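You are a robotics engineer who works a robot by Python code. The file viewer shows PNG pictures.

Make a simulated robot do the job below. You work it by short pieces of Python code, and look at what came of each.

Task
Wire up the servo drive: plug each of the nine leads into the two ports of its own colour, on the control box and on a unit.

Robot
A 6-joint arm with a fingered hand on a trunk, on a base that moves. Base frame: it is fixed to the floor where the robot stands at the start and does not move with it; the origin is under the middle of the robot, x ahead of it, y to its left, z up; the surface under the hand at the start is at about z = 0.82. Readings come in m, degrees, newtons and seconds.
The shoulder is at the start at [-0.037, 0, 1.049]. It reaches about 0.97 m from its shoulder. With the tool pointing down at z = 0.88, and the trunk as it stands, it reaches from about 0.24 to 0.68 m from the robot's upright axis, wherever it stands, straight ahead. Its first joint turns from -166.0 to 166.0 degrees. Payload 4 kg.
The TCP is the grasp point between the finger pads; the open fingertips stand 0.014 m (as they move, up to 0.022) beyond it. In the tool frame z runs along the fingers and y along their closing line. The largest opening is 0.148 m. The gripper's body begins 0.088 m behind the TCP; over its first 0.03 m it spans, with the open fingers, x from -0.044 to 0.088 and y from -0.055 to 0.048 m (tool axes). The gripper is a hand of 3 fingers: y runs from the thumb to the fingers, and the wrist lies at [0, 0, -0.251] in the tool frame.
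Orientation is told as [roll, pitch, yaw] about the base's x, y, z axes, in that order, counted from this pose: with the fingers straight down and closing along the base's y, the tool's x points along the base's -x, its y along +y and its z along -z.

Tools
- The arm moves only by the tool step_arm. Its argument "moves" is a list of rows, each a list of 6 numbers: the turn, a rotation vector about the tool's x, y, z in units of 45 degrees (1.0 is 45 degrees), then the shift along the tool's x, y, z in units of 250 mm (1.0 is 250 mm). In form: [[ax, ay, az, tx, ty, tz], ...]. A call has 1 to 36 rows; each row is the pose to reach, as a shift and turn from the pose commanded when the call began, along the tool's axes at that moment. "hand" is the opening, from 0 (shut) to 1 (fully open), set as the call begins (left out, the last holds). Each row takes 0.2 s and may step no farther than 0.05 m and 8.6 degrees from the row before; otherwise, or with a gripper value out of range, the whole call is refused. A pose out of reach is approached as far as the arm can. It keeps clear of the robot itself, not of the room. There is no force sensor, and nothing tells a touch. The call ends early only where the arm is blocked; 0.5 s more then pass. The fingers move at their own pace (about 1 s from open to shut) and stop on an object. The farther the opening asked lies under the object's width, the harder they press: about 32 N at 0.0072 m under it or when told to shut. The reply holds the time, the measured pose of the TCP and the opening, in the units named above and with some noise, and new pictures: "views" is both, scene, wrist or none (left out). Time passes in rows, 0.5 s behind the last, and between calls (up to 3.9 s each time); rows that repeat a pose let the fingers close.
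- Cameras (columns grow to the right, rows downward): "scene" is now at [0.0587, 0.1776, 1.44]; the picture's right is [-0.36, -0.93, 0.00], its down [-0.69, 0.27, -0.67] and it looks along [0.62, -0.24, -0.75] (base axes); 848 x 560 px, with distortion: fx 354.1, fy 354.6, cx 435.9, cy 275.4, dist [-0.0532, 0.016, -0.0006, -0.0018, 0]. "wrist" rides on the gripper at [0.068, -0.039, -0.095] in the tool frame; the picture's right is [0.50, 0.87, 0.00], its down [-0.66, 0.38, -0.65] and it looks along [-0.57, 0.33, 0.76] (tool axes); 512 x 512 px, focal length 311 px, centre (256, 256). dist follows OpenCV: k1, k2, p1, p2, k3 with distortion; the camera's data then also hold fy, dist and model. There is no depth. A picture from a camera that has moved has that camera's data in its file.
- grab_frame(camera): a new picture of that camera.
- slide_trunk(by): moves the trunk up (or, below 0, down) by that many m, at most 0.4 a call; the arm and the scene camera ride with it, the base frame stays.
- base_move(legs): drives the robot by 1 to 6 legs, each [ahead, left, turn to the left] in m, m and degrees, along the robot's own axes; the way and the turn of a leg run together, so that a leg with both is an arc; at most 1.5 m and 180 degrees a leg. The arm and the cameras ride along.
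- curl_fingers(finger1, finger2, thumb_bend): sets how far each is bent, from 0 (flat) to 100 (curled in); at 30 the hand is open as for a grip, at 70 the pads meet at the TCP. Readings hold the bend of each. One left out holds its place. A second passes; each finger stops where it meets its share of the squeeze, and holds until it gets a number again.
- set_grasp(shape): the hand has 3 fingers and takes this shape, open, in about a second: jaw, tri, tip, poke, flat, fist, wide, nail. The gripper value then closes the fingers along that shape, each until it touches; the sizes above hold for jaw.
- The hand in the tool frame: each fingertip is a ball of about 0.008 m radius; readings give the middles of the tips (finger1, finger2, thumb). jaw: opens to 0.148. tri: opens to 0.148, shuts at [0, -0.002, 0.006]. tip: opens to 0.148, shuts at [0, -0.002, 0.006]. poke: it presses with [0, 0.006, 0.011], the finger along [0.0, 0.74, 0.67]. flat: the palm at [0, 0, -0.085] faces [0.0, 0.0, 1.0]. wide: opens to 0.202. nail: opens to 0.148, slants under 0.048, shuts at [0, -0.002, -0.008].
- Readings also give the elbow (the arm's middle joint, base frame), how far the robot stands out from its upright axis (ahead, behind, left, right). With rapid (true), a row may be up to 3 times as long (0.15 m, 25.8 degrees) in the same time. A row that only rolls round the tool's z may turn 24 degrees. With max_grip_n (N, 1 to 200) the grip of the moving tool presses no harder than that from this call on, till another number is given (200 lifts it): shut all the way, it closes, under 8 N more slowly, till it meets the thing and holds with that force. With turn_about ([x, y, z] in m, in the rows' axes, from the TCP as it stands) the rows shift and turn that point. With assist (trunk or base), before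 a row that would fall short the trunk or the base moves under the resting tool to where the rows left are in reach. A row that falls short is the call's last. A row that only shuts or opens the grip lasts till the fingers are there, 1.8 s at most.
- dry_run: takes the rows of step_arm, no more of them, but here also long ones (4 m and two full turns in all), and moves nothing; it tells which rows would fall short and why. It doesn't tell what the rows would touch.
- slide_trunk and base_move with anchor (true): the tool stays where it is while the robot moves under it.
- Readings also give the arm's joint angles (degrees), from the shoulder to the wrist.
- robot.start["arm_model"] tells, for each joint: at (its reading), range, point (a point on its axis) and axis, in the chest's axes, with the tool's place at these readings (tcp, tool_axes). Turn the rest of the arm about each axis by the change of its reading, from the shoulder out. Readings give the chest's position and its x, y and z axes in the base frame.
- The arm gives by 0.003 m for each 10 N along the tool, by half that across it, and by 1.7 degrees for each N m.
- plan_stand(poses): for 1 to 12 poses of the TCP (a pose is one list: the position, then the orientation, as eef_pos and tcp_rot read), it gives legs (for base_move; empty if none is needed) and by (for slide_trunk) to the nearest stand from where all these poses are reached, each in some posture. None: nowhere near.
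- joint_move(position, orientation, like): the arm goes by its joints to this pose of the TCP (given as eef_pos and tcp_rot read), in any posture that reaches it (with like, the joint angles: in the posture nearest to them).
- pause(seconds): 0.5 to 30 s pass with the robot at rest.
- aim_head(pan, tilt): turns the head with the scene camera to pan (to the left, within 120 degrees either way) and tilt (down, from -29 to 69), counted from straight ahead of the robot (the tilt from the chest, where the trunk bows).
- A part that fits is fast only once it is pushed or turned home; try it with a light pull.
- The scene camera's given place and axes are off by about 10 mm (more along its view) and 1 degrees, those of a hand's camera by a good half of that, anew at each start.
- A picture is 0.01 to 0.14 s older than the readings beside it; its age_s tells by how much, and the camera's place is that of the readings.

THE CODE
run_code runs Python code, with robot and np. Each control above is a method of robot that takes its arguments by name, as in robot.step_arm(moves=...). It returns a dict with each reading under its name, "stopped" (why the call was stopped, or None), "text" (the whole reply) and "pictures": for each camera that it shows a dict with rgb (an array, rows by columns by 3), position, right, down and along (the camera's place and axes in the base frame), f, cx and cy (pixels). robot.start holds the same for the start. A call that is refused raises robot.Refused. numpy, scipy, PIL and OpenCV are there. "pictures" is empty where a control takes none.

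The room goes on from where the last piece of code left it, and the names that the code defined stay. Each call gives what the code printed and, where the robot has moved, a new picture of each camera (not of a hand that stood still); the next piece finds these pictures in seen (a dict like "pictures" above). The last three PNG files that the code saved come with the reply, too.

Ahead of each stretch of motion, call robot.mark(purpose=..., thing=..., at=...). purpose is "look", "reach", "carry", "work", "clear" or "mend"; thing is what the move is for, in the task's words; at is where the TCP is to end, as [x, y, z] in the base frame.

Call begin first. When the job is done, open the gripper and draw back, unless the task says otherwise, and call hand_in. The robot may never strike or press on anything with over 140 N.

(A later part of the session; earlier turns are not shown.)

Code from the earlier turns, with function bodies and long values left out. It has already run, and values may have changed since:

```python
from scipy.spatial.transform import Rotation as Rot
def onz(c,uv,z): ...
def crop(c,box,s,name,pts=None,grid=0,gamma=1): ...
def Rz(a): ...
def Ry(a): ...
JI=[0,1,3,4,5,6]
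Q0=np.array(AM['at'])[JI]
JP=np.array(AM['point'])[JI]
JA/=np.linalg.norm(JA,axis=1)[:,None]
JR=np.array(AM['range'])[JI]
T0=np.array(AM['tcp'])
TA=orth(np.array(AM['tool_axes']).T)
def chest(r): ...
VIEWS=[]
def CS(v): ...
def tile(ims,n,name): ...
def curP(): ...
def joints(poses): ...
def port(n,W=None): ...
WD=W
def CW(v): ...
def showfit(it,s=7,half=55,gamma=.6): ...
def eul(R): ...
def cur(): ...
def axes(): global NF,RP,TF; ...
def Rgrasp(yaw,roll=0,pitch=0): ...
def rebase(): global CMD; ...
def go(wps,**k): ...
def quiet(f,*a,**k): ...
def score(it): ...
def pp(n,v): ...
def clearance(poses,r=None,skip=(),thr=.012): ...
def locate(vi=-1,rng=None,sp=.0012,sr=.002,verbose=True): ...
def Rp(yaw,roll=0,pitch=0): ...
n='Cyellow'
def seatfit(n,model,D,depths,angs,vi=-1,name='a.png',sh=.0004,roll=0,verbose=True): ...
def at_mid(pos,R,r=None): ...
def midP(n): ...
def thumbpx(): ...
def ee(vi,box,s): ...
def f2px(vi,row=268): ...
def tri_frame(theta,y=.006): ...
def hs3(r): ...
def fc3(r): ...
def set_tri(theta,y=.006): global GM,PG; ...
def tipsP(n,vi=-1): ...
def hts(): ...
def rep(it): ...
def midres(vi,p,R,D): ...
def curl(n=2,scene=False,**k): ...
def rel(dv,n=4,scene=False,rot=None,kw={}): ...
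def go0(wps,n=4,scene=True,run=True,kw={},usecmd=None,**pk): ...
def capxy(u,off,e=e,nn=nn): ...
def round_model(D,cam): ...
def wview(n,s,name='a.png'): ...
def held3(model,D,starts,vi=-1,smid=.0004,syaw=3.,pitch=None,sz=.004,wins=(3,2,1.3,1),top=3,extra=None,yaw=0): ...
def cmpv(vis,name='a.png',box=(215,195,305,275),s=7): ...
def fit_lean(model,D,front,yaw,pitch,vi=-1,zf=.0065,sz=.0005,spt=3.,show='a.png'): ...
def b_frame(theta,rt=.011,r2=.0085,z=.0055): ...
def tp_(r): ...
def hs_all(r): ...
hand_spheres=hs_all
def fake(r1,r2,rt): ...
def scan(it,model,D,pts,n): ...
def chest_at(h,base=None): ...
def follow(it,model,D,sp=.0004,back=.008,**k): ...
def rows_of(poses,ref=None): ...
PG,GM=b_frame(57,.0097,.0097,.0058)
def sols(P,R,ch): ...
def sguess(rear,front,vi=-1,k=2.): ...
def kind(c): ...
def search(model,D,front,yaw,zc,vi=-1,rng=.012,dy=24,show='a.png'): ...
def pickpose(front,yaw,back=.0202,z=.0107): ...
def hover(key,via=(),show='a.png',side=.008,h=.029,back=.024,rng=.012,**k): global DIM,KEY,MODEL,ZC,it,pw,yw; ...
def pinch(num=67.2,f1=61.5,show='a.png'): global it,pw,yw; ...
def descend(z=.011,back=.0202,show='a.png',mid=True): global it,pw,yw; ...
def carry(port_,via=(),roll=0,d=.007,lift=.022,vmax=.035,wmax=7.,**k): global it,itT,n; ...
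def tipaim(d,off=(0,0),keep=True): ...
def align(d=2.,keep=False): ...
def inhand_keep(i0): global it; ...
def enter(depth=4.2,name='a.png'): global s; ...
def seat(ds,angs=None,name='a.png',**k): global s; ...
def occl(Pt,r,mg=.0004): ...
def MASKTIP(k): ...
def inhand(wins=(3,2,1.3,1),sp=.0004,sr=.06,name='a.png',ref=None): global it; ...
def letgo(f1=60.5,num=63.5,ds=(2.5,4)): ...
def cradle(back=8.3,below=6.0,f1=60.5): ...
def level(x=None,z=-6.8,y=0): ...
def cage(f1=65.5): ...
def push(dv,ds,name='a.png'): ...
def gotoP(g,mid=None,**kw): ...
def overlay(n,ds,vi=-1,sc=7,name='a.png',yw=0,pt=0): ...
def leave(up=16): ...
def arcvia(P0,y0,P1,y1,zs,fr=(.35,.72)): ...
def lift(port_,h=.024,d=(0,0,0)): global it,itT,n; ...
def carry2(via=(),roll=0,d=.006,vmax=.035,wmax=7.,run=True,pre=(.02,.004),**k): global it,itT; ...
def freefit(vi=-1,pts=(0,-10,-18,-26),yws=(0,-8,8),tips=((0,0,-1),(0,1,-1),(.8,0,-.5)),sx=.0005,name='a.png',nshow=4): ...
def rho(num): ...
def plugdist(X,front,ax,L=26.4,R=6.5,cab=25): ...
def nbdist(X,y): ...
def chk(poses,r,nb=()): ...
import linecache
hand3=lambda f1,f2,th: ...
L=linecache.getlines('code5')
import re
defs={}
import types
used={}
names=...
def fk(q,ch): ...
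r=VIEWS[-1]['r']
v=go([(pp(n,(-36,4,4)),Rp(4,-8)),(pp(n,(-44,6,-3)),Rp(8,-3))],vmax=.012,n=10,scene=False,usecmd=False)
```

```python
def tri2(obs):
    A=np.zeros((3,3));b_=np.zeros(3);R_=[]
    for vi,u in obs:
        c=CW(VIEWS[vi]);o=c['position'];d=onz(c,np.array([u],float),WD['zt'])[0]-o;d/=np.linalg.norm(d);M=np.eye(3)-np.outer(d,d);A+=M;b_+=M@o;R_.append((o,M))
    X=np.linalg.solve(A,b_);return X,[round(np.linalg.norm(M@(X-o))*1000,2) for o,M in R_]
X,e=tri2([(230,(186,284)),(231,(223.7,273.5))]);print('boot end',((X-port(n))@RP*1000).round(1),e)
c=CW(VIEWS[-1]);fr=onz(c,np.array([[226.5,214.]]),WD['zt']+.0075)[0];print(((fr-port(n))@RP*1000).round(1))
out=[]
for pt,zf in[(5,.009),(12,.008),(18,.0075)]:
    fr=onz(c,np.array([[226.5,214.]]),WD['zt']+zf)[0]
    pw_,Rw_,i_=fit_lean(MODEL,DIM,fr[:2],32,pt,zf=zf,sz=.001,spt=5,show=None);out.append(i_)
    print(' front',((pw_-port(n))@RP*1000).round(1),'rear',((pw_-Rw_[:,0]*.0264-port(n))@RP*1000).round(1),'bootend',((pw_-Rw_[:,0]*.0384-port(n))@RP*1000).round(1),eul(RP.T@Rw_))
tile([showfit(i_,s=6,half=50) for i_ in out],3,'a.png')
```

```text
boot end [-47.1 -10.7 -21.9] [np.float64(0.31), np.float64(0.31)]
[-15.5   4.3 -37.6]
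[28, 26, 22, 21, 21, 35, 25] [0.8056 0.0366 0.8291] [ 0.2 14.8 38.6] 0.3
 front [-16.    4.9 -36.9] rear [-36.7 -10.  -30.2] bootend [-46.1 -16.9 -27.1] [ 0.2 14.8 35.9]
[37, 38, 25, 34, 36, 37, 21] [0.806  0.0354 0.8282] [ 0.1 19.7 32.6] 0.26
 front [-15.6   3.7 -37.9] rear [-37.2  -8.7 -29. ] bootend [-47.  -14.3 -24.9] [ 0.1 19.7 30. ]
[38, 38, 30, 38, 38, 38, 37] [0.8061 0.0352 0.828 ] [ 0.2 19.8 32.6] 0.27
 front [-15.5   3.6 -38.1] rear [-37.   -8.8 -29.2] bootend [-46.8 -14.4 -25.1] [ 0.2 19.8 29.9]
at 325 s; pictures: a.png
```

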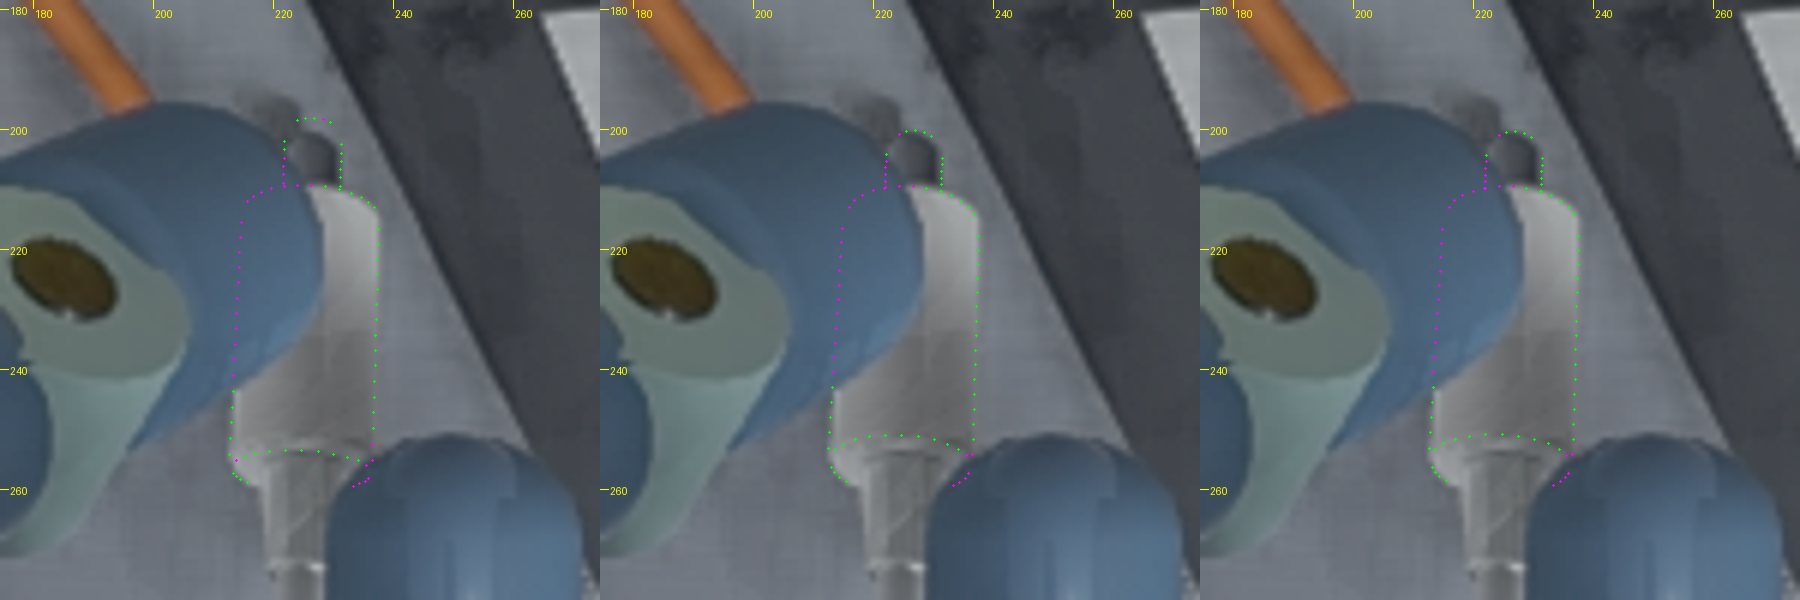

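```python
fr=np.array([-16.5,5.3,-36.2]);Q=Rz(30)@Ry(20);ax=Q[:,0]
# grey cable from the picture: on the plane y=-35..-37
c=CW(VIEWS[-1]);o=(c['position']-port(n))@RP*1000
for u in[(285,297),(268,314),(228,355),(190,388),(150,417),(118,439)]:
    X=(onz(c,np.array([u],float),WD['zt'])[0]-port(n))@RP*1000;t=(-36-o[1])/(X[1]-o[1]);print(u,(o+(X-o)*t).round(0),'on table',X.round(0))
WC=np.array([fr-ax*38.4+(np.array([-82,-37,-12])-(fr-ax*38.4))*t for t in np.linspace(0,1.3,20)])
def evalp(g,R,r):
    C,rad,nm=hand_spheres(r);X=g+(C-PG)@R.T*1000;rad=rad*1000
    q=X-[0,-35,0];gb=plugdist(q,np.zeros(3),np.array([1.,0,0]),R=7.5,cab=0)-rad;gc=nbdist(X,-35)-rad;yc=nbdist(X,70)-rad
    wp=plugdist(X,fr,ax,cab=0)-rad;wc=np.linalg.norm(X[:,None]-WC[None],axis=2).min(1)-2.2-rad
    tipm=np.array([x in('f2tip','thtip') for x in nm]);face=np.where(X[:,2]-rad<62,-X[:,0]-rad,99)
    return dict(table=(X[:,2]+45.1-rad).min(),face=face.min(),gb=gb.min(),gc=gc.min(),yc=yc.min(),wp=wp[~tipm].min(),tips=wp[tipm].min(),wc=wc.min())
res_=[]
r=hand3(62.5,65.3,65.3)
for back in(20,22):
  for yw_ in range(-5,26,5):
    for pt in range(-30,6,5):
      for ro in range(-40,1,5):
        R=Rgrasp(yw_,ro,pt);H=R@GM.T;g=fr-ax*back+H[:,2]*1.5;a=H.T@ax
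        e=evalp(g,R,r);sk=np.degrees(np.arcsin(a[1]));pu=np.degrees(np.arcsin(a[2]))
        cost=(sk/8)**2+(max(0,pu)/4)**2+(min(0,pu)/10)**2+sum((min(0,e[k]-m)/w_)**2 for k,m,w_ in[('table',0,1),('face',2,1),('gb',1,1),('gc',-1,3),('yc',0,3),('wp',1,1.5),('wc',0,2)])
        res_.append((cost,back,yw_,pt,ro,round(sk),round(pu),{k:round(float(v),1) for k,v in e.items()}))
res_.sort(key=lambda x:x[0])
for x in res_[:10]: print(round(x[0],1),*x[1:])
```

```text
(285, 297) [-35. -36.  -1.] on table [  3. -88. -45.]
(268, 314) [-48. -36.  -4.] on table [-19. -82. -45.]
(228, 355) [-76. -36. -11.] on table [-62. -73. -45.]
(190, 388) [-97. -36. -18.] on table [-92. -63. -45.]
(150, 417) [-116.  -36.  -28.] on table [-116.  -52.  -45.]
(118, 439) [-130.  -36.  -36.] on table [-131.  -44.  -45.]
0.3 22 25 -20 0 5 0 {'table': 7.7, 'face': 2.1, 'gb': 8.1, 'gc': 5.5, 'yc': 44.7, 'wp': 7.1, 'tips': -0.6, 'wc': 9.3}
0.4 20 25 -20 -5 5 0 {'table': 5.9, 'face': 2.3, 'gb': 5.0, 'gc': 3.1, 'yc': 43.2, 'wp': 6.1, 'tips': -0.6, 'wc': 9.7}
0.4 22 25 -20 -5 5 0 {'table': 6.6, 'face': 3.9, 'gb': 5.6, 'gc': 3.4, 'yc': 44.6, 'wp': 7.1, 'tips': -0.6, 'wc': 9.3}
0.4 20 25 -20 -10 5 1 {'table': 4.8, 'face': 4.2, 'gb': 2.6, 'gc': 0.8, 'yc': 40.4, 'wp': 6.1, 'tips': -0.6, 'wc': 9.7}
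0.4 22 25 -20 -10 5 1 {'table': 5.4, 'face': 5.8, 'gb': 3.2, 'gc': 1.3, 'yc': 41.5, 'wp': 7.1, 'tips': -0.6, 'wc': 9.3}
0.5 22 25 -20 -15 5 1 {'table': 4.3, 'face': 7.8, 'gb': 0.8, 'gc': -0.6, 'yc': 37.9, 'wp': 7.1, 'tips': -0.6, 'wc': 9.3}
0.6 20 25 -15 0 5 -5 {'table': 6.9, 'face': 3.8, 'gb': 9.7, 'gc': 7.1, 'yc': 44.1, 'wp': 6.1, 'tips': -0.5, 'wc': 9.7}
0.6 22 25 -15 0 5 -5 {'table': 7.5, 'face': 5.5, 'gb': 9.8, 'gc': 7.1, 'yc': 45.1, 'wp': 7.1, 'tips': -0.5, 'wc': 9.3}
0.6 20 25 -15 -5 5 -5 {'table': 5.7, 'face': 5.6, 'gb': 7.5, 'gc': 4.8, 'yc': 43.3, 'wp': 6.1, 'tips': -0.6, 'wc': 9.6}
0.6 22 25 -15 -5 5 -5 {'table': 6.4, 'face': 7.2, 'gb': 7.4, 'gc': 5.0, 'yc': 44.7, 'wp': 7.1, 'tips': -0.6, 'wc': 9.2}
at 325 s; pictures: none, as the robot has not moved
```

```python
GX=np.array([-140,-130,-116,-97,-76,-48,-38,0.]);GZ=np.array([-42,-36,-28,-18,-11,-3,0,0.])
def curtain(X,rad,y0=-35.5):
    dz=X[:,2]-np.interp(X[:,0],GX,GZ);dy=X[:,1]-y0
    d=np.where((dz>0)&(dy>0),np.hypot(dz,dy),np.maximum(dz,dy));return d-2.2-rad
def evalp2(g,R,r):
    e=evalp(g,R,r);C,rad,nm=hand_spheres(r);X=g+(C-PG)@R.T*1000;d=curtain(X,rad*1000);e['gc']=(d/np.clip((-X[:,0]-36)/12,.3,3)).min();return e
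res_=[]
for back in(18,20,22):
  for yw_ in range(-15,21,5):
    for pt in range(-40,1,5):
      for ro in range(-50,1,5):
        R=Rgrasp(yw_,ro,pt);H=R@GM.T;g=fr-ax*back+H[:,2]*1.5;a=H.T@ax
        e=evalp2(g,R,r);sk=np.degrees(np.arcsin(a[1]));pu=np.degrees(np.arcsin(a[2]))
        cost=(sk/8)**2+(max(0,pu)/6)**2+(min(0,pu)/10)**2+sum((min(0,e[k]-m)/w_)**2 for k,m,w_ in[('table',0,1),('face',1.5,1),('gb',1,1),('gc',0,3),('yc',0,3),('wp',1,1.5),('wc',0,2)])
        res_.append((cost,back,yw_,pt,ro,round(sk),round(pu),{k:round(float(v),1) for k,v in e.items()}))
res_.sort(key=lambda x:x[0])
for x in res_[:14]: print(round(x[0],1),*x[1:])
```

```text
16.9 22 5 -15 -25 24 4 {'table': 0.9, 'face': 6.5, 'gb': 3.2, 'gc': -8.2, 'yc': 23.1, 'wp': 3.3, 'tips': -1.6, 'wc': 3.4}
17.1 20 0 -15 -25 28 5 {'table': 0.2, 'face': 3.0, 'gb': 4.6, 'gc': -5.8, 'yc': 17.6, 'wp': 1.7, 'tips': -2.6, 'wc': 2.0}
17.1 18 0 -15 -25 28 5 {'table': -0.5, 'face': 1.4, 'gb': 4.2, 'gc': -5.6, 'yc': 16.7, 'wp': 1.5, 'tips': -2.9, 'wc': 2.1}
17.2 22 5 -15 -30 24 6 {'table': -1.3, 'face': 7.3, 'gb': 2.0, 'gc': -7.3, 'yc': 24.0, 'wp': 3.5, 'tips': -1.6, 'wc': 3.7}
17.3 22 0 -15 -25 28 5 {'table': 0.9, 'face': 4.7, 'gb': 5.3, 'gc': -5.9, 'yc': 18.5, 'wp': 2.2, 'tips': -1.6, 'wc': 2.0}
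17.3 20 5 -15 -25 24 4 {'table': 0.2, 'face': 4.8, 'gb': 2.6, 'gc': -8.4, 'yc': 22.1, 'wp': 3.1, 'tips': -2.2, 'wc': 3.6}
17.4 22 15 -35 -50 -2 20 {'table': -0.2, 'face': 9.8, 'gb': -1.5, 'gc': 0.5, 'yc': 2.6, 'wp': 2.4, 'tips': -0.5, 'wc': 9.6}
17.4 22 0 -20 -30 25 11 {'table': 0.8, 'face': 2.0, 'gb': 2.0, 'gc': -5.8, 'yc': 19.4, 'wp': 3.2, 'tips': -1.6, 'wc': 3.3}
17.8 20 0 -15 -20 29 3 {'table': 2.3, 'face': 2.6, 'gb': 6.2, 'gc': -6.4, 'yc': 17.1, 'wp': 1.5, 'tips': -2.6, 'wc': 1.8}
17.9 22 0 -15 -20 29 3 {'table': 3.0, 'face': 4.3, 'gb': 6.8, 'gc': -6.5, 'yc': 18.1, 'wp': 2.0, 'tips': -1.6, 'wc': 1.7}
17.9 18 0 -15 -20 29 3 {'table': 1.6, 'face': 1.0, 'gb': 5.8, 'gc': -6.4, 'yc': 16.1, 'wp': 1.4, 'tips': -2.9, 'wc': 1.9}
18.0 18 5 -15 -25 24 4 {'table': -0.5, 'face': 3.2, 'gb': 2.4, 'gc': -8.7, 'yc': 21.2, 'wp': 2.9, 'tips': -2.3, 'wc': 3.6}
18.1 22 5 -10 -20 26 -2 {'table': 1.2, 'face': 9.2, 'gb': 6.8, 'gc': -8.2, 'yc': 22.5, 'wp': 2.8, 'tips': -1.6, 'wc': 2.7}
18.1 22 5 -10 -25 26 0 {'table': -1.1, 'face': 9.6, 'gb': 5.3, 'gc': -7.5, 'yc': 23.1, 'wp': 2.7, 'tips': -1.6, 'wc': 2.7}
at 325 s; pictures: none, as the robot has not moved
```

```python
r=hand3(62.5,65.3,65.3)
for yw_,pt,ro in[(10,-20,-30),(10,-25,-35),(8,-22,-33),(5,-20,-30),(12,-28,-40),(10,-30,-40)]:
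    R=Rgrasp(yw_,ro,pt);H=R@GM.T;g=fr-ax*22+H[:,2]*1.0;a=H.T@ax;e=evalp2(g,R,r)
    C,rad,nm=hand_spheres(r);X=g+(C-PG)@R.T*1000;d=curtain(X,rad*1000)
    print(yw_,pt,ro,'skew %.0f up %.0f'%(np.degrees(np.arcsin(a[1])),np.degrees(np.arcsin(a[2]))),{k:round(float(v),1) for k,v in e.items()})
    print('    ',[(nm[i],X[i].round(0).tolist(),round(d[i],1)) for i in range(len(nm)) if nm[i][:2]=='f2' and d[i]<3],g.round(1))
    ps=[(pp(n,g),RP@R)];Q_,e_=joints(ps);print('    q',Q_.round(0),round(e_,4),end=' ');clearance(ps,r=r)
```

```text
10 -20 -30 skew 17 up 8 {'table': 0.4, 'face': 6.5, 'gb': -2.0, 'gc': -12.2, 'yc': 29.3, 'wp': 5.4, 'tips': -1.3, 'wc': 5.9}
     [('f2dist', [-38.0, -25.0, -15.0], np.float64(-0.7)), ('f2dip', [-44.0, -32.0, -8.0], np.float64(-8.6)), ('f2mid', [-55.0, -37.0, 4.0], np.float64(-2.7))] [-34.2  -4.5 -27.9]
    q [[  2.  26. 107.  39.  -9. -15.]] 0.0 clearance mm: {'unit': (6.5, 'f1dip', 0), 'table': (0.4, 'thdip', 0), 'Cgrey': (-4.1, 'f2dip', 0)}
10 -25 -35 skew 13 up 14 {'table': 0.4, 'face': 5.1, 'gb': -4.7, 'gc': -13.6, 'yc': 23.4, 'wp': 4.5, 'tips': -1.2, 'wc': 7.0}
     [('f2dist', [-36.0, -24.0, -13.0], np.float64(0.6)), ('f2dip', [-42.0, -30.0, -5.0], np.float64(-6.8)), ('f2mid', [-51.0, -34.0, 9.0], np.float64(0.6))] [-34.2  -4.4 -27.9]
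    q [[   0.   26.  105. -100.   10.  119.]] 0.0 clearance mm: {'unit': (5.1, 'f1dip', 0), 'table': (0.4, 'thdist', 0), 'Cgrey': (-5.6, 'f2dip', 0)}
8 -22 -33 skew 17 up 12 {'table': 0.0, 'face': 5.2, 'gb': -2.6, 'gc': -10.5, 'yc': 27.0, 'wp': 5.4, 'tips': -1.4, 'wc': 5.9}
     [('f2dist', [-38.0, -24.0, -14.0], np.float64(0.1)), ('f2dip', [-44.0, -30.0, -6.0], np.float64(-7.3)), ('f2mid', [-54.0, -35.0, 7.0], np.float64(-0.6))] [-34.2  -4.5 -27.9]
    q [[  0.  26. 106.  63. -11. -40.]] 0.0 clearance mm: {'unit': (5.2, 'f1dip', 0), 'table': (0.0, 'thdip', 0), 'Cgrey': (-4.9, 'f2dip', 0)}
5 -20 -30 skew 21 up 10 {'table': 0.4, 'face': 4.3, 'gb': 0.1, 'gc': -8.5, 'yc': 24.3, 'wp': 4.2, 'tips': -1.5, 'wc': 4.5}
     [('f2dist', [-40.0, -24.0, -15.0], np.float64(-0.3)), ('f2dip', [-47.0, -31.0, -8.0], np.float64(-7.6)), ('f2mid', [-57.0, -35.0, 4.0], np.float64(-1.9))] [-34.2  -4.5 -27.9]
    q [[  0.  26. 106.  61. -12. -32.]] 0.0 clearance mm: {'unit': (4.3, 'f1dip', 0), 'table': (0.4, 'thdip', 0), 'Cgrey': (-3.5, 'f2dip', 0)}
12 -28 -40 skew 8 up 16 {'table': -0.0, 'face': 6.5, 'gb': -5.6, 'gc': -16.8, 'yc': 16.3, 'wp': 3.5, 'tips': -0.8, 'wc': 8.2}
     [('f2dist', [-35.0, -22.0, -12.0], np.float64(1.9)), ('f2dip', [-39.0, -28.0, -2.0], np.float64(-5.0)), ('f2mid', [-48.0, -32.0, 12.0], np.float64(2.9))] [-34.2  -4.3 -28. ]
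    q [[ -0.  27. 104. -93.  12. 106.]] 0.0 clearance mm: {'unit': (6.5, 'f1dip', 0), 'table': (-0.1, 'thdist', 0), 'Cgrey': (-5.2, 'f2dip', 0)}
10 -30 -40 skew 9 up 19 {'table': 0.2, 'face': 4.3, 'gb': -5.4, 'gc': -15.6, 'yc': 15.8, 'wp': 2.7, 'tips': -0.9, 'wc': 8.1}
     [('f2dist', [-35.0, -22.0, -12.0], np.float64(2.0)), ('f2dip', [-39.0, -28.0, -2.0], np.float64(-4.7))] [-34.1  -4.3 -28. ]
    q [[ -1.  27. 102. -77.  14.  91.]] 0.0 clearance mm: {'unit': (4.3, 'f1dip', 0), 'table': (0.2, 'thtip', 0), 'Cgrey': (-4.9, 'f2dip', 0)}
at 325 s; pictures: none, as the robot has not moved
```

```python
r=hand3(62.5,65,64.5)
for yw_,pt,ro in[(0,-8,-18),(3,-8,-20),(3,-5,-15)]:
    R=Rgrasp(yw_,ro,pt);H=R@GM.T;g=fr-ax*21+H[:,2]*1.5;a=H.T@ax;e=evalp2(g,R,r)
    C,rad,nm=hand_spheres(r);X=g+(C-PG)@R.T*1000;d=curtain(X,rad*1000)
    print(yw_,pt,ro,'skew %.0f up %.0f'%(np.degrees(np.arcsin(a[1])),np.degrees(np.arcsin(a[2]))),{k:round(float(v),1) for k,v in e.items()})
    print('    ',[(nm[i],X[i].round(0).tolist(),round(d[i],1)) for i in range(len(nm)) if nm[i][:2]=='f2' and d[i]<3],g.round(1))
    ps=[(pp(n,g),RP@R)];Q_,e_=joints(ps);print('    q',Q_.round(0),round(e_,4),end=' ');clearance(ps,r=r)
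```

```text
0 -8 -18 skew 31 up -4 {'table': 0.2, 'face': 8.3, 'gb': 10.0, 'gc': -6.3, 'yc': 16.8, 'wp': 1.6, 'tips': -1.7, 'wc': -1.0}
     [('f2dist', [-44.0, -25.0, -21.0], np.float64(-1.3)), ('f2dip', [-53.0, -32.0, -16.0], np.float64(-8.9)), ('f2mid', [-66.0, -37.0, -8.0], np.float64(-11.5)), ('f2pip', [-80.0, -41.0, 1.0], np.float64(-1.1))] [-33.4  -4.1 -27.6]
    q [[  2.  27. 112.  15. -21.  27.]] 0.0 clearance mm: {'unit': (8.3, 'f1dist', 0), 'table': (0.2, 'thdip', 0), 'Cgrey': (6.3, 'f2dip', 0)}
3 -8 -20 skew 28 up -4 {'table': -0.8, 'face': 8.8, 'gb': 8.1, 'gc': -7.4, 'yc': 19.6, 'wp': 2.3, 'tips': -1.7, 'wc': 1.3}
     [('f2dist', [-43.0, -26.0, -20.0], np.float64(-1.6)), ('f2dip', [-51.0, -33.0, -15.0], np.float64(-9.5)), ('f2mid', [-65.0, -38.0, -7.0], np.float64(-10.9)), ('f2pip', [-78.0, -43.0, 2.0], np.float64(-0.6))] [-33.4  -4.  -27.6]
    q [[  3.  27. 112.  10. -22.  29.]] 0.0 clearance mm: {'unit': (8.8, 'f1tip', 0), 'table': (-0.8, 'thdip', 0), 'Cgrey': (4.7, 'f2dip', 0)}
3 -5 -15 skew 29 up -9 {'table': 0.5, 'face': 9.7, 'gb': 11.1, 'gc': -7.6, 'yc': 19.3, 'wp': 2.4, 'tips': -1.7, 'wc': -3.2}
     [('f2dist', [-43.0, -26.0, -23.0], np.float64(-2.2)), ('f2dip', [-52.0, -33.0, -19.0], np.float64(-10.4)), ('f2mid', [-66.0, -39.0, -11.0], np.float64(-15.1)), ('f2pip', [-79.0, -45.0, -4.0], np.float64(-5.6))] [-33.5  -4.2 -27.6]
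    q [[  4.  27. 114.  -2. -25.  43.]] 0.0 clearance mm: {'unit': (9.7, 'f1tip', 0), 'table': (0.5, 'thdip', 0), 'Cgrey': (8.0, 'f2dip', 0)}
at 325 s; pictures: none, as the robot has not moved
```

```python
curl(finger1=62.5,finger2=65,thumb_bend=65,n=1)
R=Rgrasp(1,-19,-9);g=np.array([-33.4,-4.0,-27.8]);rebase()
wps=[(pp(n,g+[-5,9,20]),RP@Rgrasp(3,-14,-6)),(pp(n,g+[-1,1.5,13]),RP@R),(pp(n,g+[0,0,6]),RP@R),(pp(n,g),RP@R)]
v=go(wps,vmax=.008,wmax=5,n=10,scene=False,usecmd=False)
pw_,Rw_,it=fit_lean(MODEL,DIM,pp(n,fr)[:2],32.5,18,zf=.0088,sz=.0012,spt=6)
print(' front',((pw_-port(n))@RP*1000).round(1),'rear',((pw_-Rw_[:,0]*.0264-port(n))@RP*1000).round(1),eul(RP.T@Rw_));rep(it);print(tipsP(n))
```

```text
locate 232 {'Cred': 44, 'Cgreen': 26, 'Cgrey': 8, 'Cyellow': 29, 'Cblue': 26, 'Cwhite': 18} [ 0.49  1.02 -0.17] [ 0.09  0.01 -0.02] 0.07
bend [62.0, 65.0, 65.0] tips [[15.7, 0.5, 23.3], [-2.9, -14.0, -2.9], [-1.8, 14.6, -3.7]] lag [ 0.5  1.5 -0.6]
clearance mm: {'unit': (6.4, 'f1dist', 6), 'table': (-0.2, 'thdip', 7), 'Cgrey': (-0.0, 'f2dip', 4)}
8 rows; q min [  2.  24. 112. -30. -31.  25.] max [  9.  27. 116.  16. -19.  74.] err 0.0
locate 233 {'Cred': 43, 'Cgreen': 22, 'Cgrey': 2, 'Cyellow': 13, 'Cblue': 10, 'Cwhite': 16} [ 1.    0.05 -0.36] [ 0.08  0.01 -0.02] 0.09
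miss mm [-0.5 -1.2  1.1] deg [0.  0.3 0.4] lag [-0.5 -1.2  1.1] bend [62.0, 66.0, 65.0] tips [[15.7, 0.5, 23.3], [-1.1, -13.4, -2.1], [-1.8, 14.6, -3.7]]
[36, 54, 16, 28, 28, 21, 19] [0.8086 0.0379 0.8306] [ 1.1  6.4 42.7] 0.07
 front [-12.9   6.1 -35.5] rear [-33.  -10.8 -32.5] [ 1.1  6.4 40. ]
233 G [22.4 11.9 -1.5] [ 10.4 -12.5  36.6] n 60 sc 54 med 0.07 f1,f2,th in plug [[-6.5, -0.2, 27.3], [-33.3, -4.9, 7.8], [-17.9, 16.7, -1.3]]
[[-15.1   3.3  -7.6]
 [-34.4 -18.6 -24.2]
 [-37.3   7.4 -34.5]]
at 328 s; pictures: scene, wrist, a.png
```

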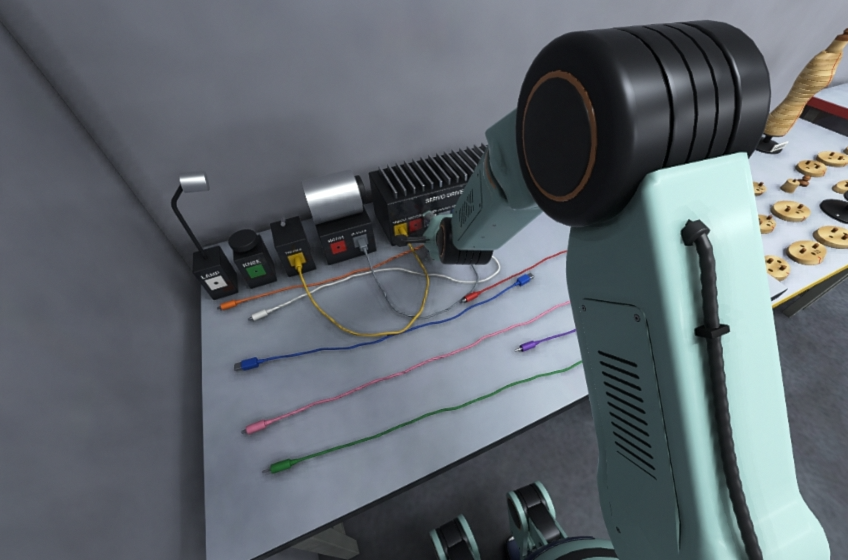

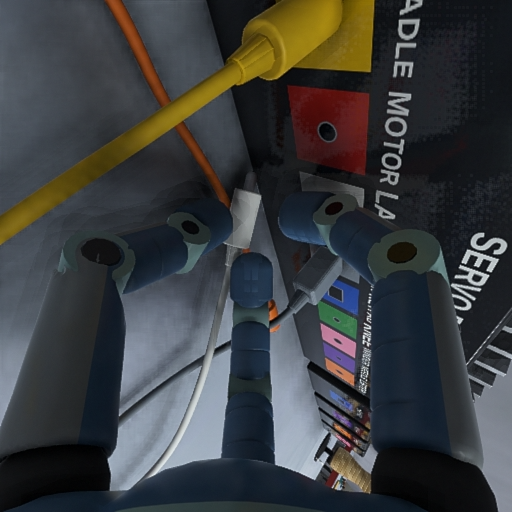

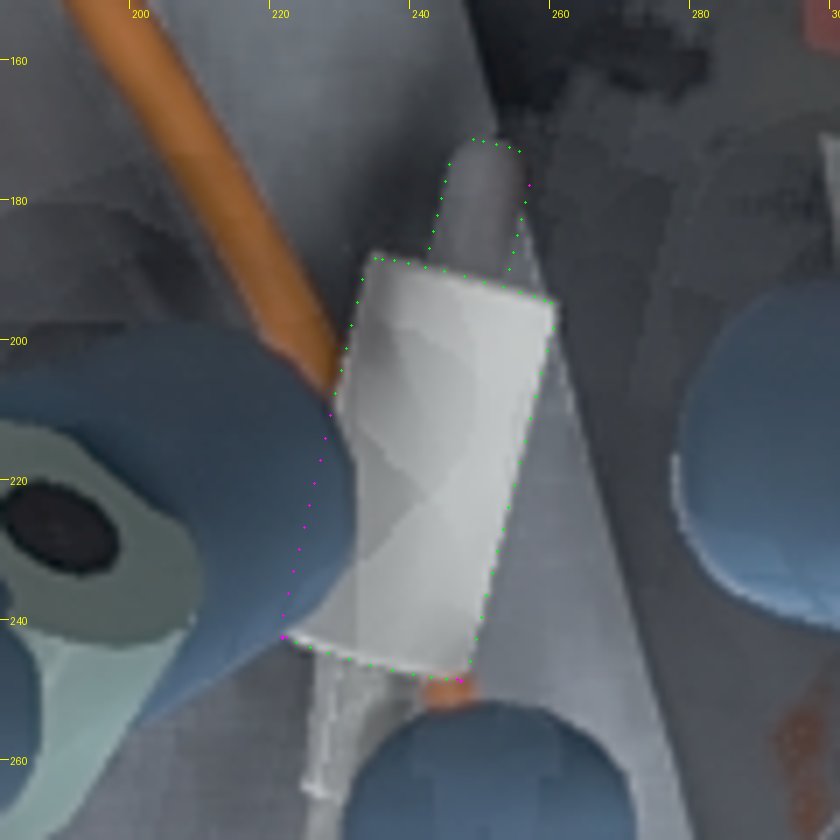

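```python
rebase();R=Rgrasp(7,-8,-8)
wps=[(pp(n,(-33,-9.5,-27.5)),RP@Rgrasp(5,-15,-9)),(pp(n,(-32.5,-9.5,-32.3)),RP@R)]
v=go(wps,vmax=.004,wmax=4,n=10,scene=False,usecmd=False)
def anyfit(fr,yw_,pts=(-8,0,8),zf=.0095,**k):
    B=[quiet(fit_lean,MODEL,DIM,pp(n,fr)[:2],yw_+2.68,p_,zf=zf,sz=.0015,spt=6,show=None) for p_ in pts];pw_,Rw_,i_=max(B,key=lambda b:score(b[2]))
    print(' front',((pw_-port(n))@RP*1000).round(1),'rear',((pw_-Rw_[:,0]*.0264-port(n))@RP*1000).round(1),eul(RP.T@Rw_));rep(i_);print(tipsP(n).tolist());showfit(i_,s=7,half=60).save('a.png');return i_
it=anyfit((-13,6,-35),40)
```

```text
clearance mm: {'unit': (6.3, 'f1tip', 4), 'table': (-0.6, 'thtip', 5), 'Cgrey': (3.8, 'f2dip', 0)}
6 rows; q min [  3.  26. 110. -32. -21.  29.] max [  9.  27. 112.  12. -18.  73.] err 0.0
(still moving for 1 frames)
locate 234 {'Cred': 44, 'Cgreen': 13, 'Cyellow': 12, 'Cblue': 3, 'Cwhite': 24} [1.77 1.34 0.75] [ 0.09  0.04 -0.01] 0.09
miss mm [-0.4 -0.6  0.7] deg [ 0.1 -0.2 -0.2] lag [-0.4 -0.6  0.7] bend [62.0, 63.0, 65.0] tips [[15.7, 0.5, 23.3], [-2.2, -17.6, -5.2], [-2.6, 14.7, -2.7]]
 front [-14.2   8.5 -33.4] rear [-32.2 -10.7 -34.9] [-0.1 -3.1 46.8]
234 G [20.9 16.   3.2] [  1.  -14.1  39.2] n 64 sc 58 med 0.11 f1,f2,th in plug [[-8.5, -8.3, 23.0], [-40.0, -11.4, 1.6], [-19.9, 13.8, -1.3]]
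[[-14.8, -4.2, -10.9], [-33.3, -28.4, -34.0], [-37.8, 3.6, -35.8]]
at 330 s; pictures: scene, wrist, a.png
```

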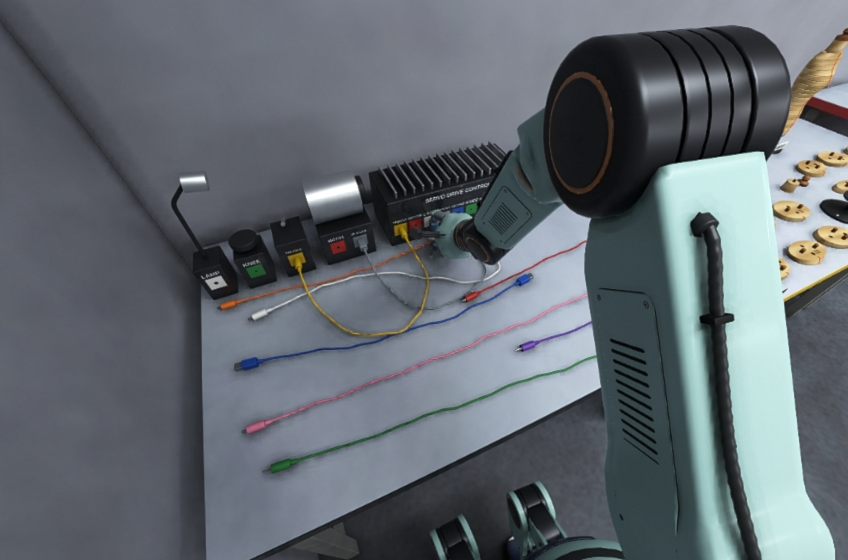

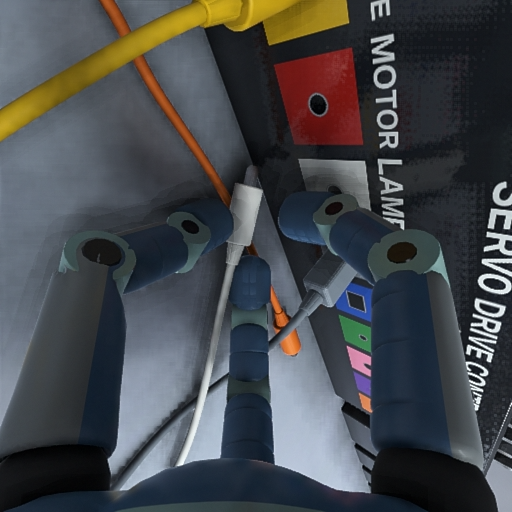

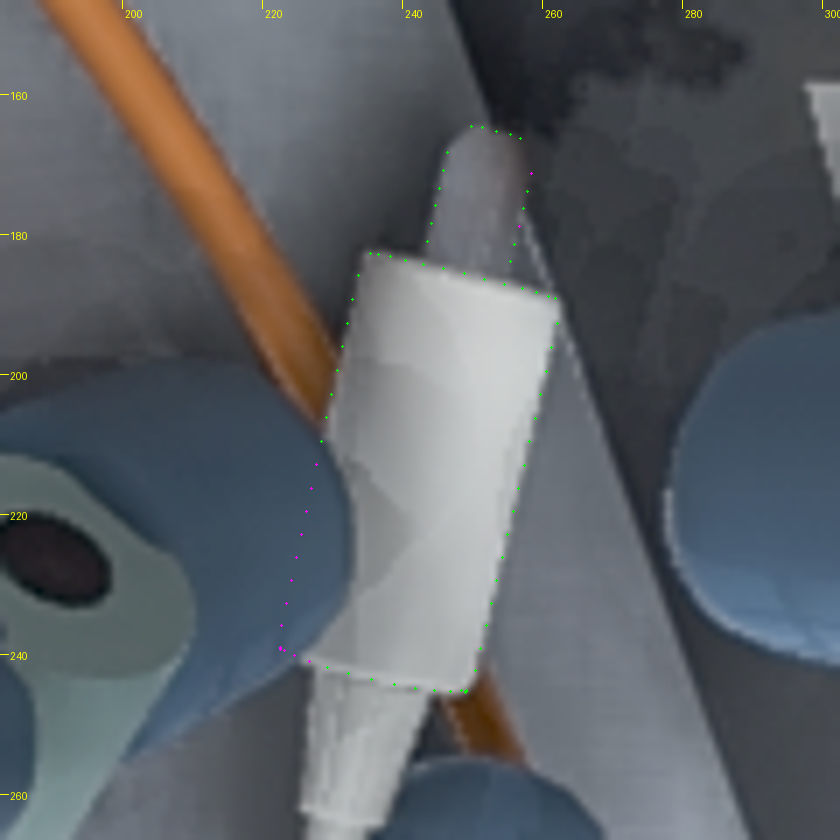

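```python
curl(finger1=62.5,finger2=68.8,thumb_bend=68.8,n=8)
it=max([anyfit((-13,y_,-34),a_) for y_,a_ in[(8,44),(4,35),(0,25)]],key=score);rep(it);showfit(it,s=7,half=60).save('a.png')
```

```text
(still moving for 1 frames)
locate 235 {'Cred': 44, 'Cgreen': 13, 'Cyellow': 12, 'Cblue': 2, 'Cwhite': 22} [-0.12  0.24  0.95] [0.05 0.01 0.02] 0.09
bend [62.0, 72.0, 69.0] tips [[15.7, 0.5, 23.3], [0.7, -4.8, 3.4], [0.8, 9.2, -2.1]] lag [ 1.   0.1 -1.1]
 front [-13.7   7.4 -35.8] rear [-35.   -8.2 -36.7] [ 0.6 -2.1 36.4]
235 G [19.8 14.4  2.4] [  3.8 -12.9  28.5] n 34 sc 21 med 0.32 f1,f2,th in plug [[-5.4, -8.8, 23.3], [-25.1, -7.3, 7.2], [-19.7, 4.4, -0.4]]
[[-13.3, -3.5, -12.8], [-29.8, -13.6, -29.5], [-32.3, -0.7, -36.9]]
 front [-11.1   4.9 -35.1] rear [-31.3 -12.  -33.7] [ 0.4  3.  39.8]
235 G [22.  11.5  3. ] [ 2.9 -8.  32.3] n 37 sc 30 med 0.14 f1,f2,th in plug [[-8.3, -4.8, 21.9], [-26.4, -2.1, 4.2], [-19.7, 9.3, -2.9]]
[[-13.3, -3.5, -12.8], [-29.8, -13.6, -29.5], [-32.3, -0.7, -36.9]]
 front [-12.9   3.2 -34.5] rear [-36.2  -8.3 -29.9] [ 0.2 10.1 26.3]
235 G [20.  10.   3.1] [ 5.2 -0.1 19.3] n 33 sc 23 med 0.3 f1,f2,th in plug [[-7.1, -5.7, 20.8], [-23.1, -7.5, 1.0], [-18.4, 5.1, -5.7]]
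[[-13.3, -3.5, -12.8], [-29.8, -13.6, -29.5], [-32.3, -0.7, -36.9]]
235 G [22.  11.5  3. ] [ 2.9 -8.  32.3] n 37 sc 30 med 0.14 f1,f2,th in plug [[-8.3, -4.8, 21.9], [-26.4, -2.1, 4.2], [-19.7, 9.3, -2.9]]
at 332 s; pictures: scene, wrist, a.png
```

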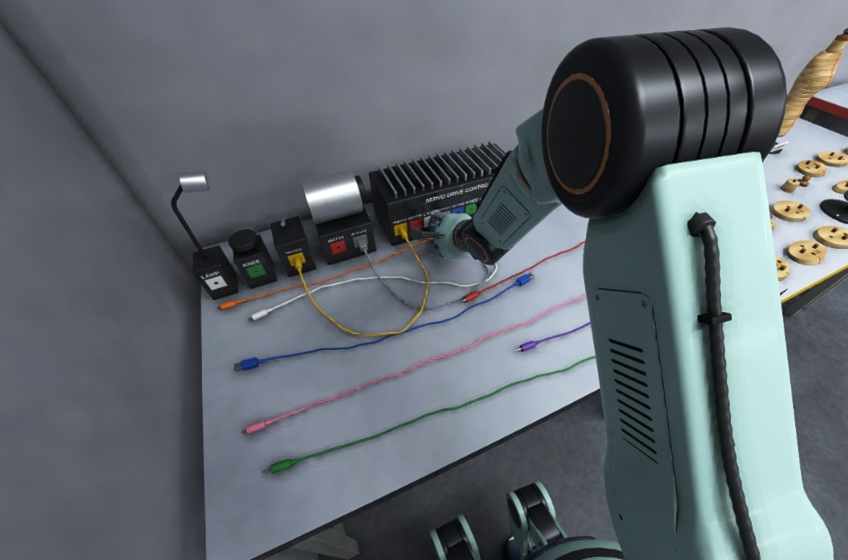

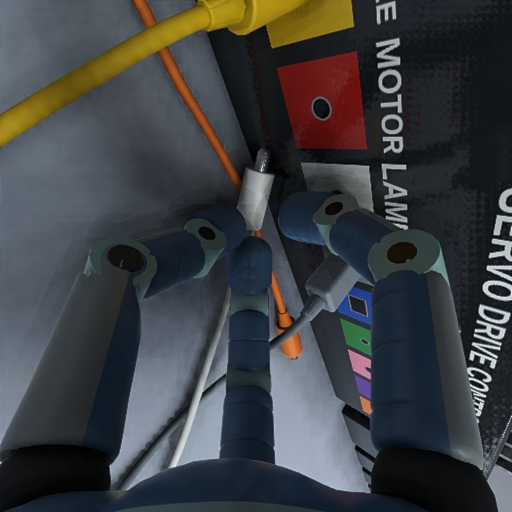

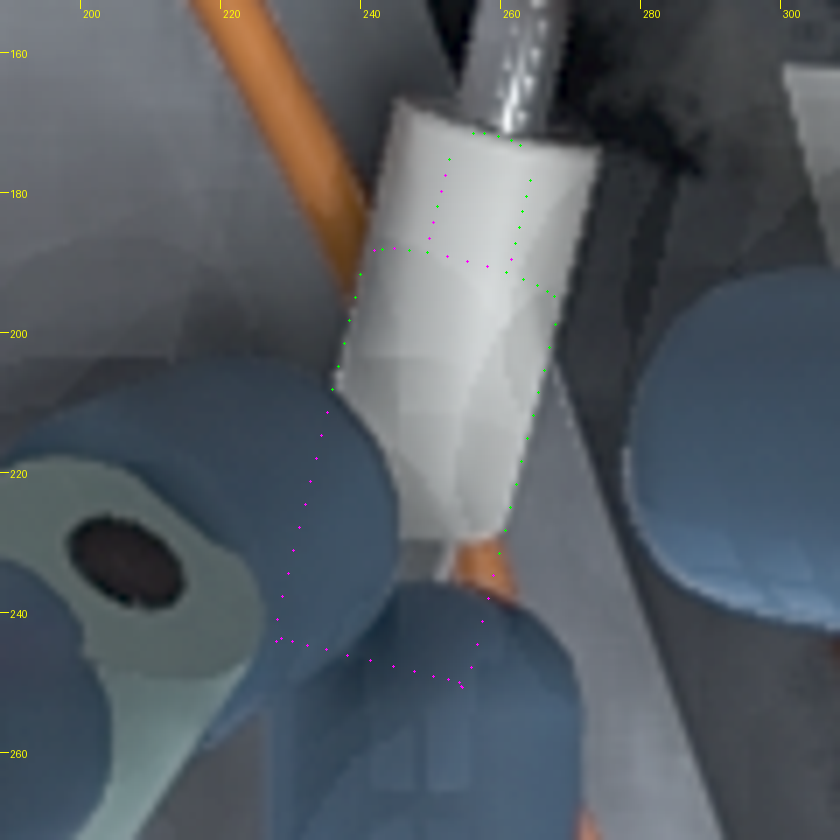

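```python
rebase();P,R=curP()
wps=[(pp(n,(-35,-6,-20)),RP@Rgrasp(5,-12,-6)),(pp(n,(-44,0,2)),Rp(5,-8)),(pp(n,(-66,-28,18)),Rp(22,-3)),(pp(n,(-88,-58,10)),Rp(38))]
ps=go(wps,vmax=.02,wmax=6,run=False)
for yw_ in(30,38,46,55): print(yw_,joints(ps+[(pp(n,(-88,-60,-25)),Rp(yw_))])[0][-1].round(0),JR[3:].round(0).tolist())
```

```text
clearance mm: {'unit': (6.4, 'f1tip', 0), 'table': (4.0, 'thtip', 0), 'Cgrey': (1.7, 'f2dip', 1)}
10 rows; q min [  7.  23. 102. -94. -57.  57.] max [ 29.  31. 117. -15. -21. 105.] err 0.0
30 [ 28.  32. 108. -81. -52.  97.] [[-164.0, 164.0], [-115.0, 115.0], [-172.0, 172.0]]
38 [ 29.  35. 102. -91. -57. 101.] [[-164.0, 164.0], [-115.0, 115.0], [-172.0, 172.0]]
46 [  30.   38.   95. -100.  -62.  104.] [[-164.0, 164.0], [-115.0, 115.0], [-172.0, 172.0]]
55 [  31.   41.   87. -108.  -69.  106.] [[-164.0, 164.0], [-115.0, 115.0], [-172.0, 172.0]]
at 332 s; pictures: none, as the robot has not moved
```

```python
robot.mark(purpose='mend',thing='white lead',at=[float(x) for x in pp(n,(-88,-60,-25))])
v=go(wps,vmax=.02,wmax=6,n=8,scene=True)
v=curl(finger1=61.5,finger2=65,thumb_bend=65,n=10)
crop(v['w'],(100,100,400,400),3.3,'a.png',gamma=.6,grid=20);crop(VIEWS[-2]['s'],(380,190,560,340),5,'b.png',gamma=.7,grid=20)
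```

```text
clearance mm: {'unit': (6.4, 'f1tip', 0), 'table': (4.0, 'thtip', 0), 'Cgrey': (1.7, 'f2dip', 1)}
10 rows; q min [  7.  23. 102. -94. -57.  57.] max [ 29.  31. 117. -15. -21. 105.] err 0.0
locate 236 {'Cred': 44, 'Cgreen': 41, 'Cgrey': 18, 'Cblue': 10, 'Cpink': 32, 'Cwhite': 33} [0.07 0.24 1.29] [0.06 0.05 0.02] 0.12
miss mm [-0.2  1.2 -1. ] deg [0.1 0.1 0.2] lag [-0.2  1.2 -1. ] bend [62.0, 72.0, 69.0] tips [[15.7, 0.5, 23.3], [0.4, -4.0, 3.2], [0.8, 9.2, -2.1]]
locate 237 {'Cred': 44, 'Cgreen': 44, 'Cgrey': 17, 'Cblue': 13, 'Cpink': 35, 'Cwhite': 33} [-0.05  0.23  1.3 ] [0.07 0.05 0.02] 0.12
bend [61.0, 65.0, 65.0] tips [[16.6, 0.6, 24.2], [-2.4, -14.9, -3.6], [-2.8, 15.1, -3.1]] lag [-0.1  1.4 -0.8]
at 336 s; pictures: scene, wrist, a.png, b.png
```

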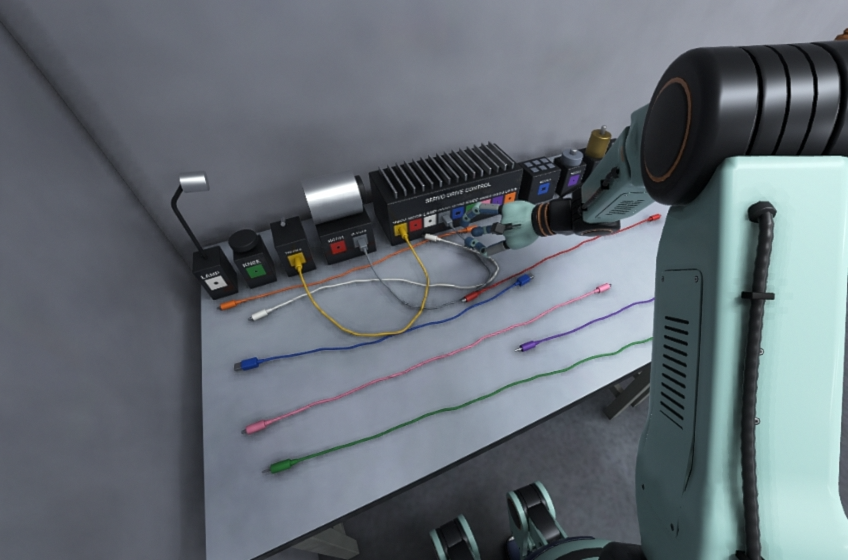

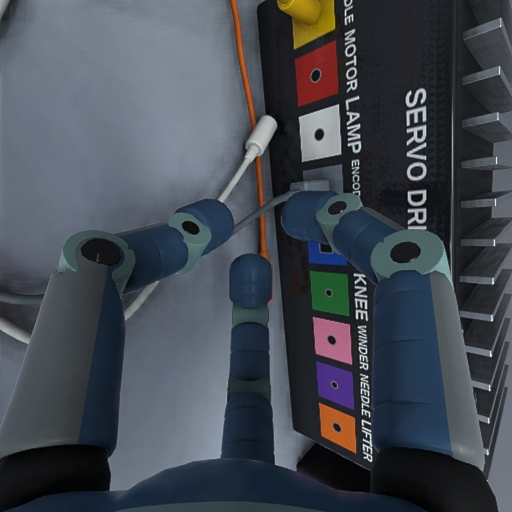

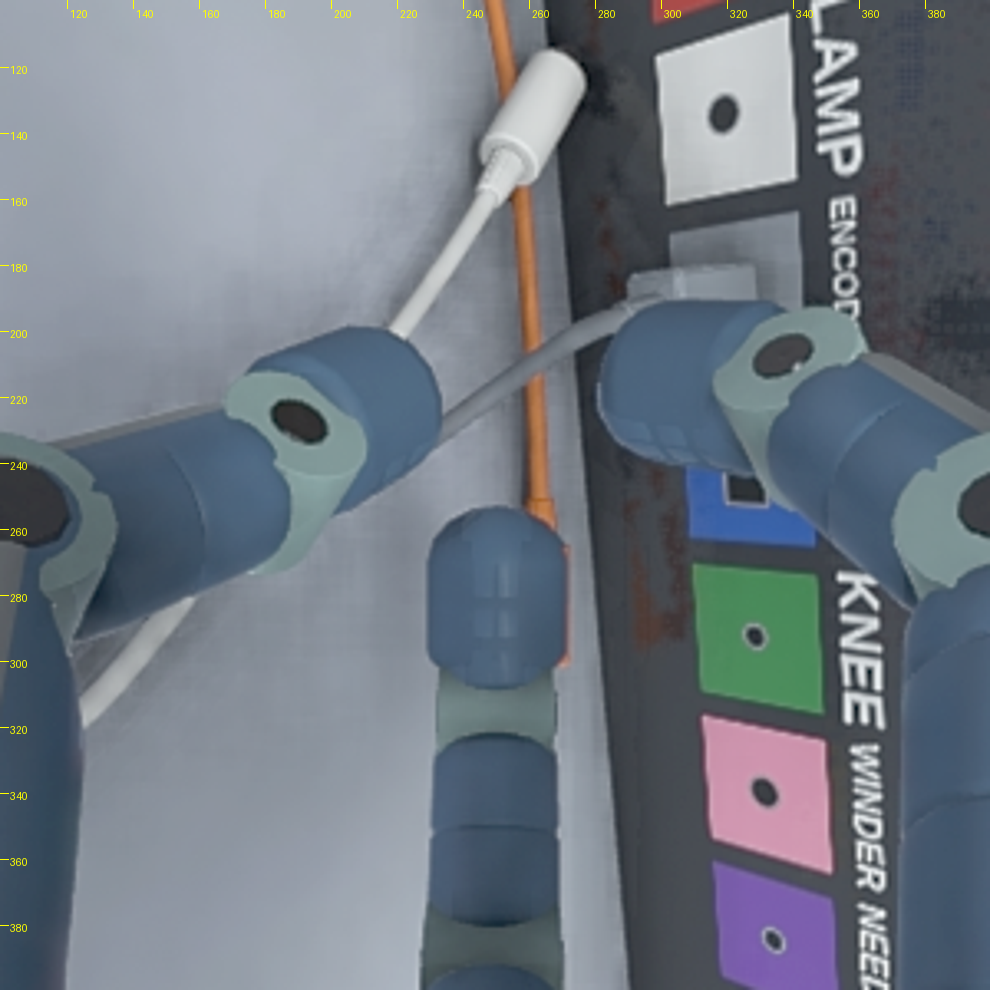

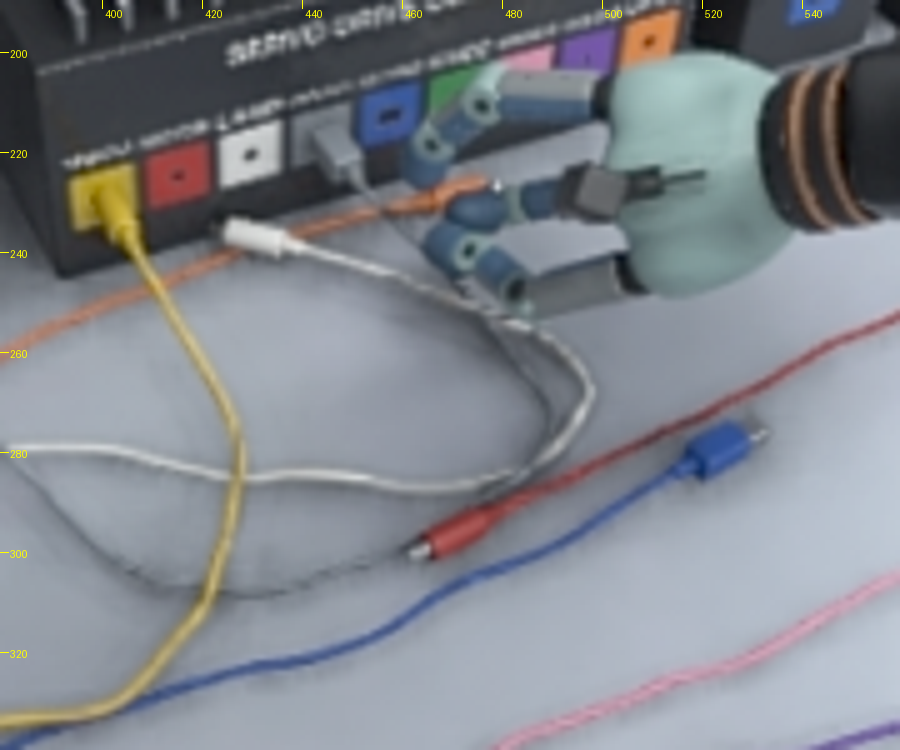

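```python
def raysP(c,U):
    o=c['position'];X=onz(c,np.array(U,float),WD['zt']);d=X-o;return (o-port(n))@RP*1000,(d/np.linalg.norm(d,axis=1)[:,None])@RP
def dens(U,k=30):
    U=np.array(U,float);t=np.linspace(0,len(U)-1,k*len(U));return np.c_[np.interp(t,np.arange(len(U)),U[:,0]),np.interp(t,np.arange(len(U)),U[:,1])]
def curve3(cA,UA,cB,UB):
    oa,da=raysP(cA,UA);ob,db=raysP(cB,dens(UB));out=[]
    for d in da:
        nn=np.cross(d,db);dist=((ob-oa)@nn.T)/np.linalg.norm(nn,axis=1);j=np.argmin(abs(dist));e=db[j]
        t=np.linalg.lstsq(np.c_[d,-e],ob-oa,rcond=None)[0];out.append(np.r_[oa+d*t[0],dist[j]])
    return np.array(out).round(1)
cs=CS(VIEWS[236]);cw=CW(VIEWS[237]);S5=lambda L:[((x+.5)/5+380-.5,(y+.5)/5+190-.5) for x,y in L];W3=lambda L:[((x+.5)/3.3+100-.5,(y+.5)/3.3+100-.5) for x,y in L]
ws=S5([(225,232),(285,243),(330,255),(400,279),(460,303),(520,328),(565,352),(590,385),(575,420),(540,458),(500,478),(440,488)])
gs=S5([(350,178),(385,215),(420,252),(465,298),(505,345),(535,385),(552,420),(548,455)])
print('white',curve3(cw,W3([(490,195),(445,263),(398,333),(175,612),(135,668),(88,718)]),cs,ws))
print('grey',curve3(cw,W3([(625,315),(570,342),(510,383),(445,428)]),cs,gs))
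print('table proj white',((onz(cs,np.array(ws),WD['zt']+.002)-port(n))@RP*1000).round(0)[:,:2].tolist())
print('table proj grey',((onz(cs,np.array(gs),WD['zt']+.002)-port(n))@RP*1000).round(0)[:,:2].tolist())
print('hole check',curve3(cw,W3([(724,114)]),cs,S5([(251,140),(251,168)])))
it=anyfit((-11,12,-35),42,pts=(0,8,14))
```

```text
white [[ -32.6  -10.7  -33.4    0.1]
 [ -47.1  -23.5  -32.8    0.2]
 [ -58.1  -35.6  -35.6   -0.1]
 [-107.3  -76.1  -39.6   -0.3]
 [  11.3 -165.6 -321.3   -0.1]
 [-121.4  -90.1  -45.3   -0.1]]
grey [[-30.6 -36.4  -4.3   0. ]
 [-42.  -40.2  -8.3  -0.2]
 [-50.  -46.4 -16.2  -0.2]
 [-59.  -53.2 -24.8  -0.1]]
table proj white [[0.0, 13.0], [-18.0, -10.0], [-34.0, -25.0], [-61.0, -48.0], [-86.0, -65.0], [-110.0, -82.0], [-131.0, -93.0], [-153.0, -93.0], [-168.0, -77.0], [-180.0, -52.0], [-183.0, -32.0], [-177.0, -7.0]]
table proj grey [[11.0, -57.0], [-19.0, -61.0], [-49.0, -64.0], [-84.0, -69.0], [-117.0, -71.0], [-143.0, -71.0], [-164.0, -68.0], [-180.0, -56.0]]
hole check [[-1.1 -0.1  0.7 -0.1]]
 front [ -7.3  14.4 -34.9] rear [-26.2  -3.9 -33.5] [ 0.2  3.1 44.1]
237 G [107.4   5.9 -44.2] [0.1 3.1 6. ] n 74 sc 68 med 0.11 f1,f2,th in plug [[-94.4, 4.2, 63.4], [-113.4, -9.2, 34.5], [-110.7, 20.6, 35.2]]
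[[-75.4, -45.9, 33.5], [-80.8, -69.8, 5.6], [-99.7, -46.4, 6.2]]
at 336 s; pictures: a.png
```

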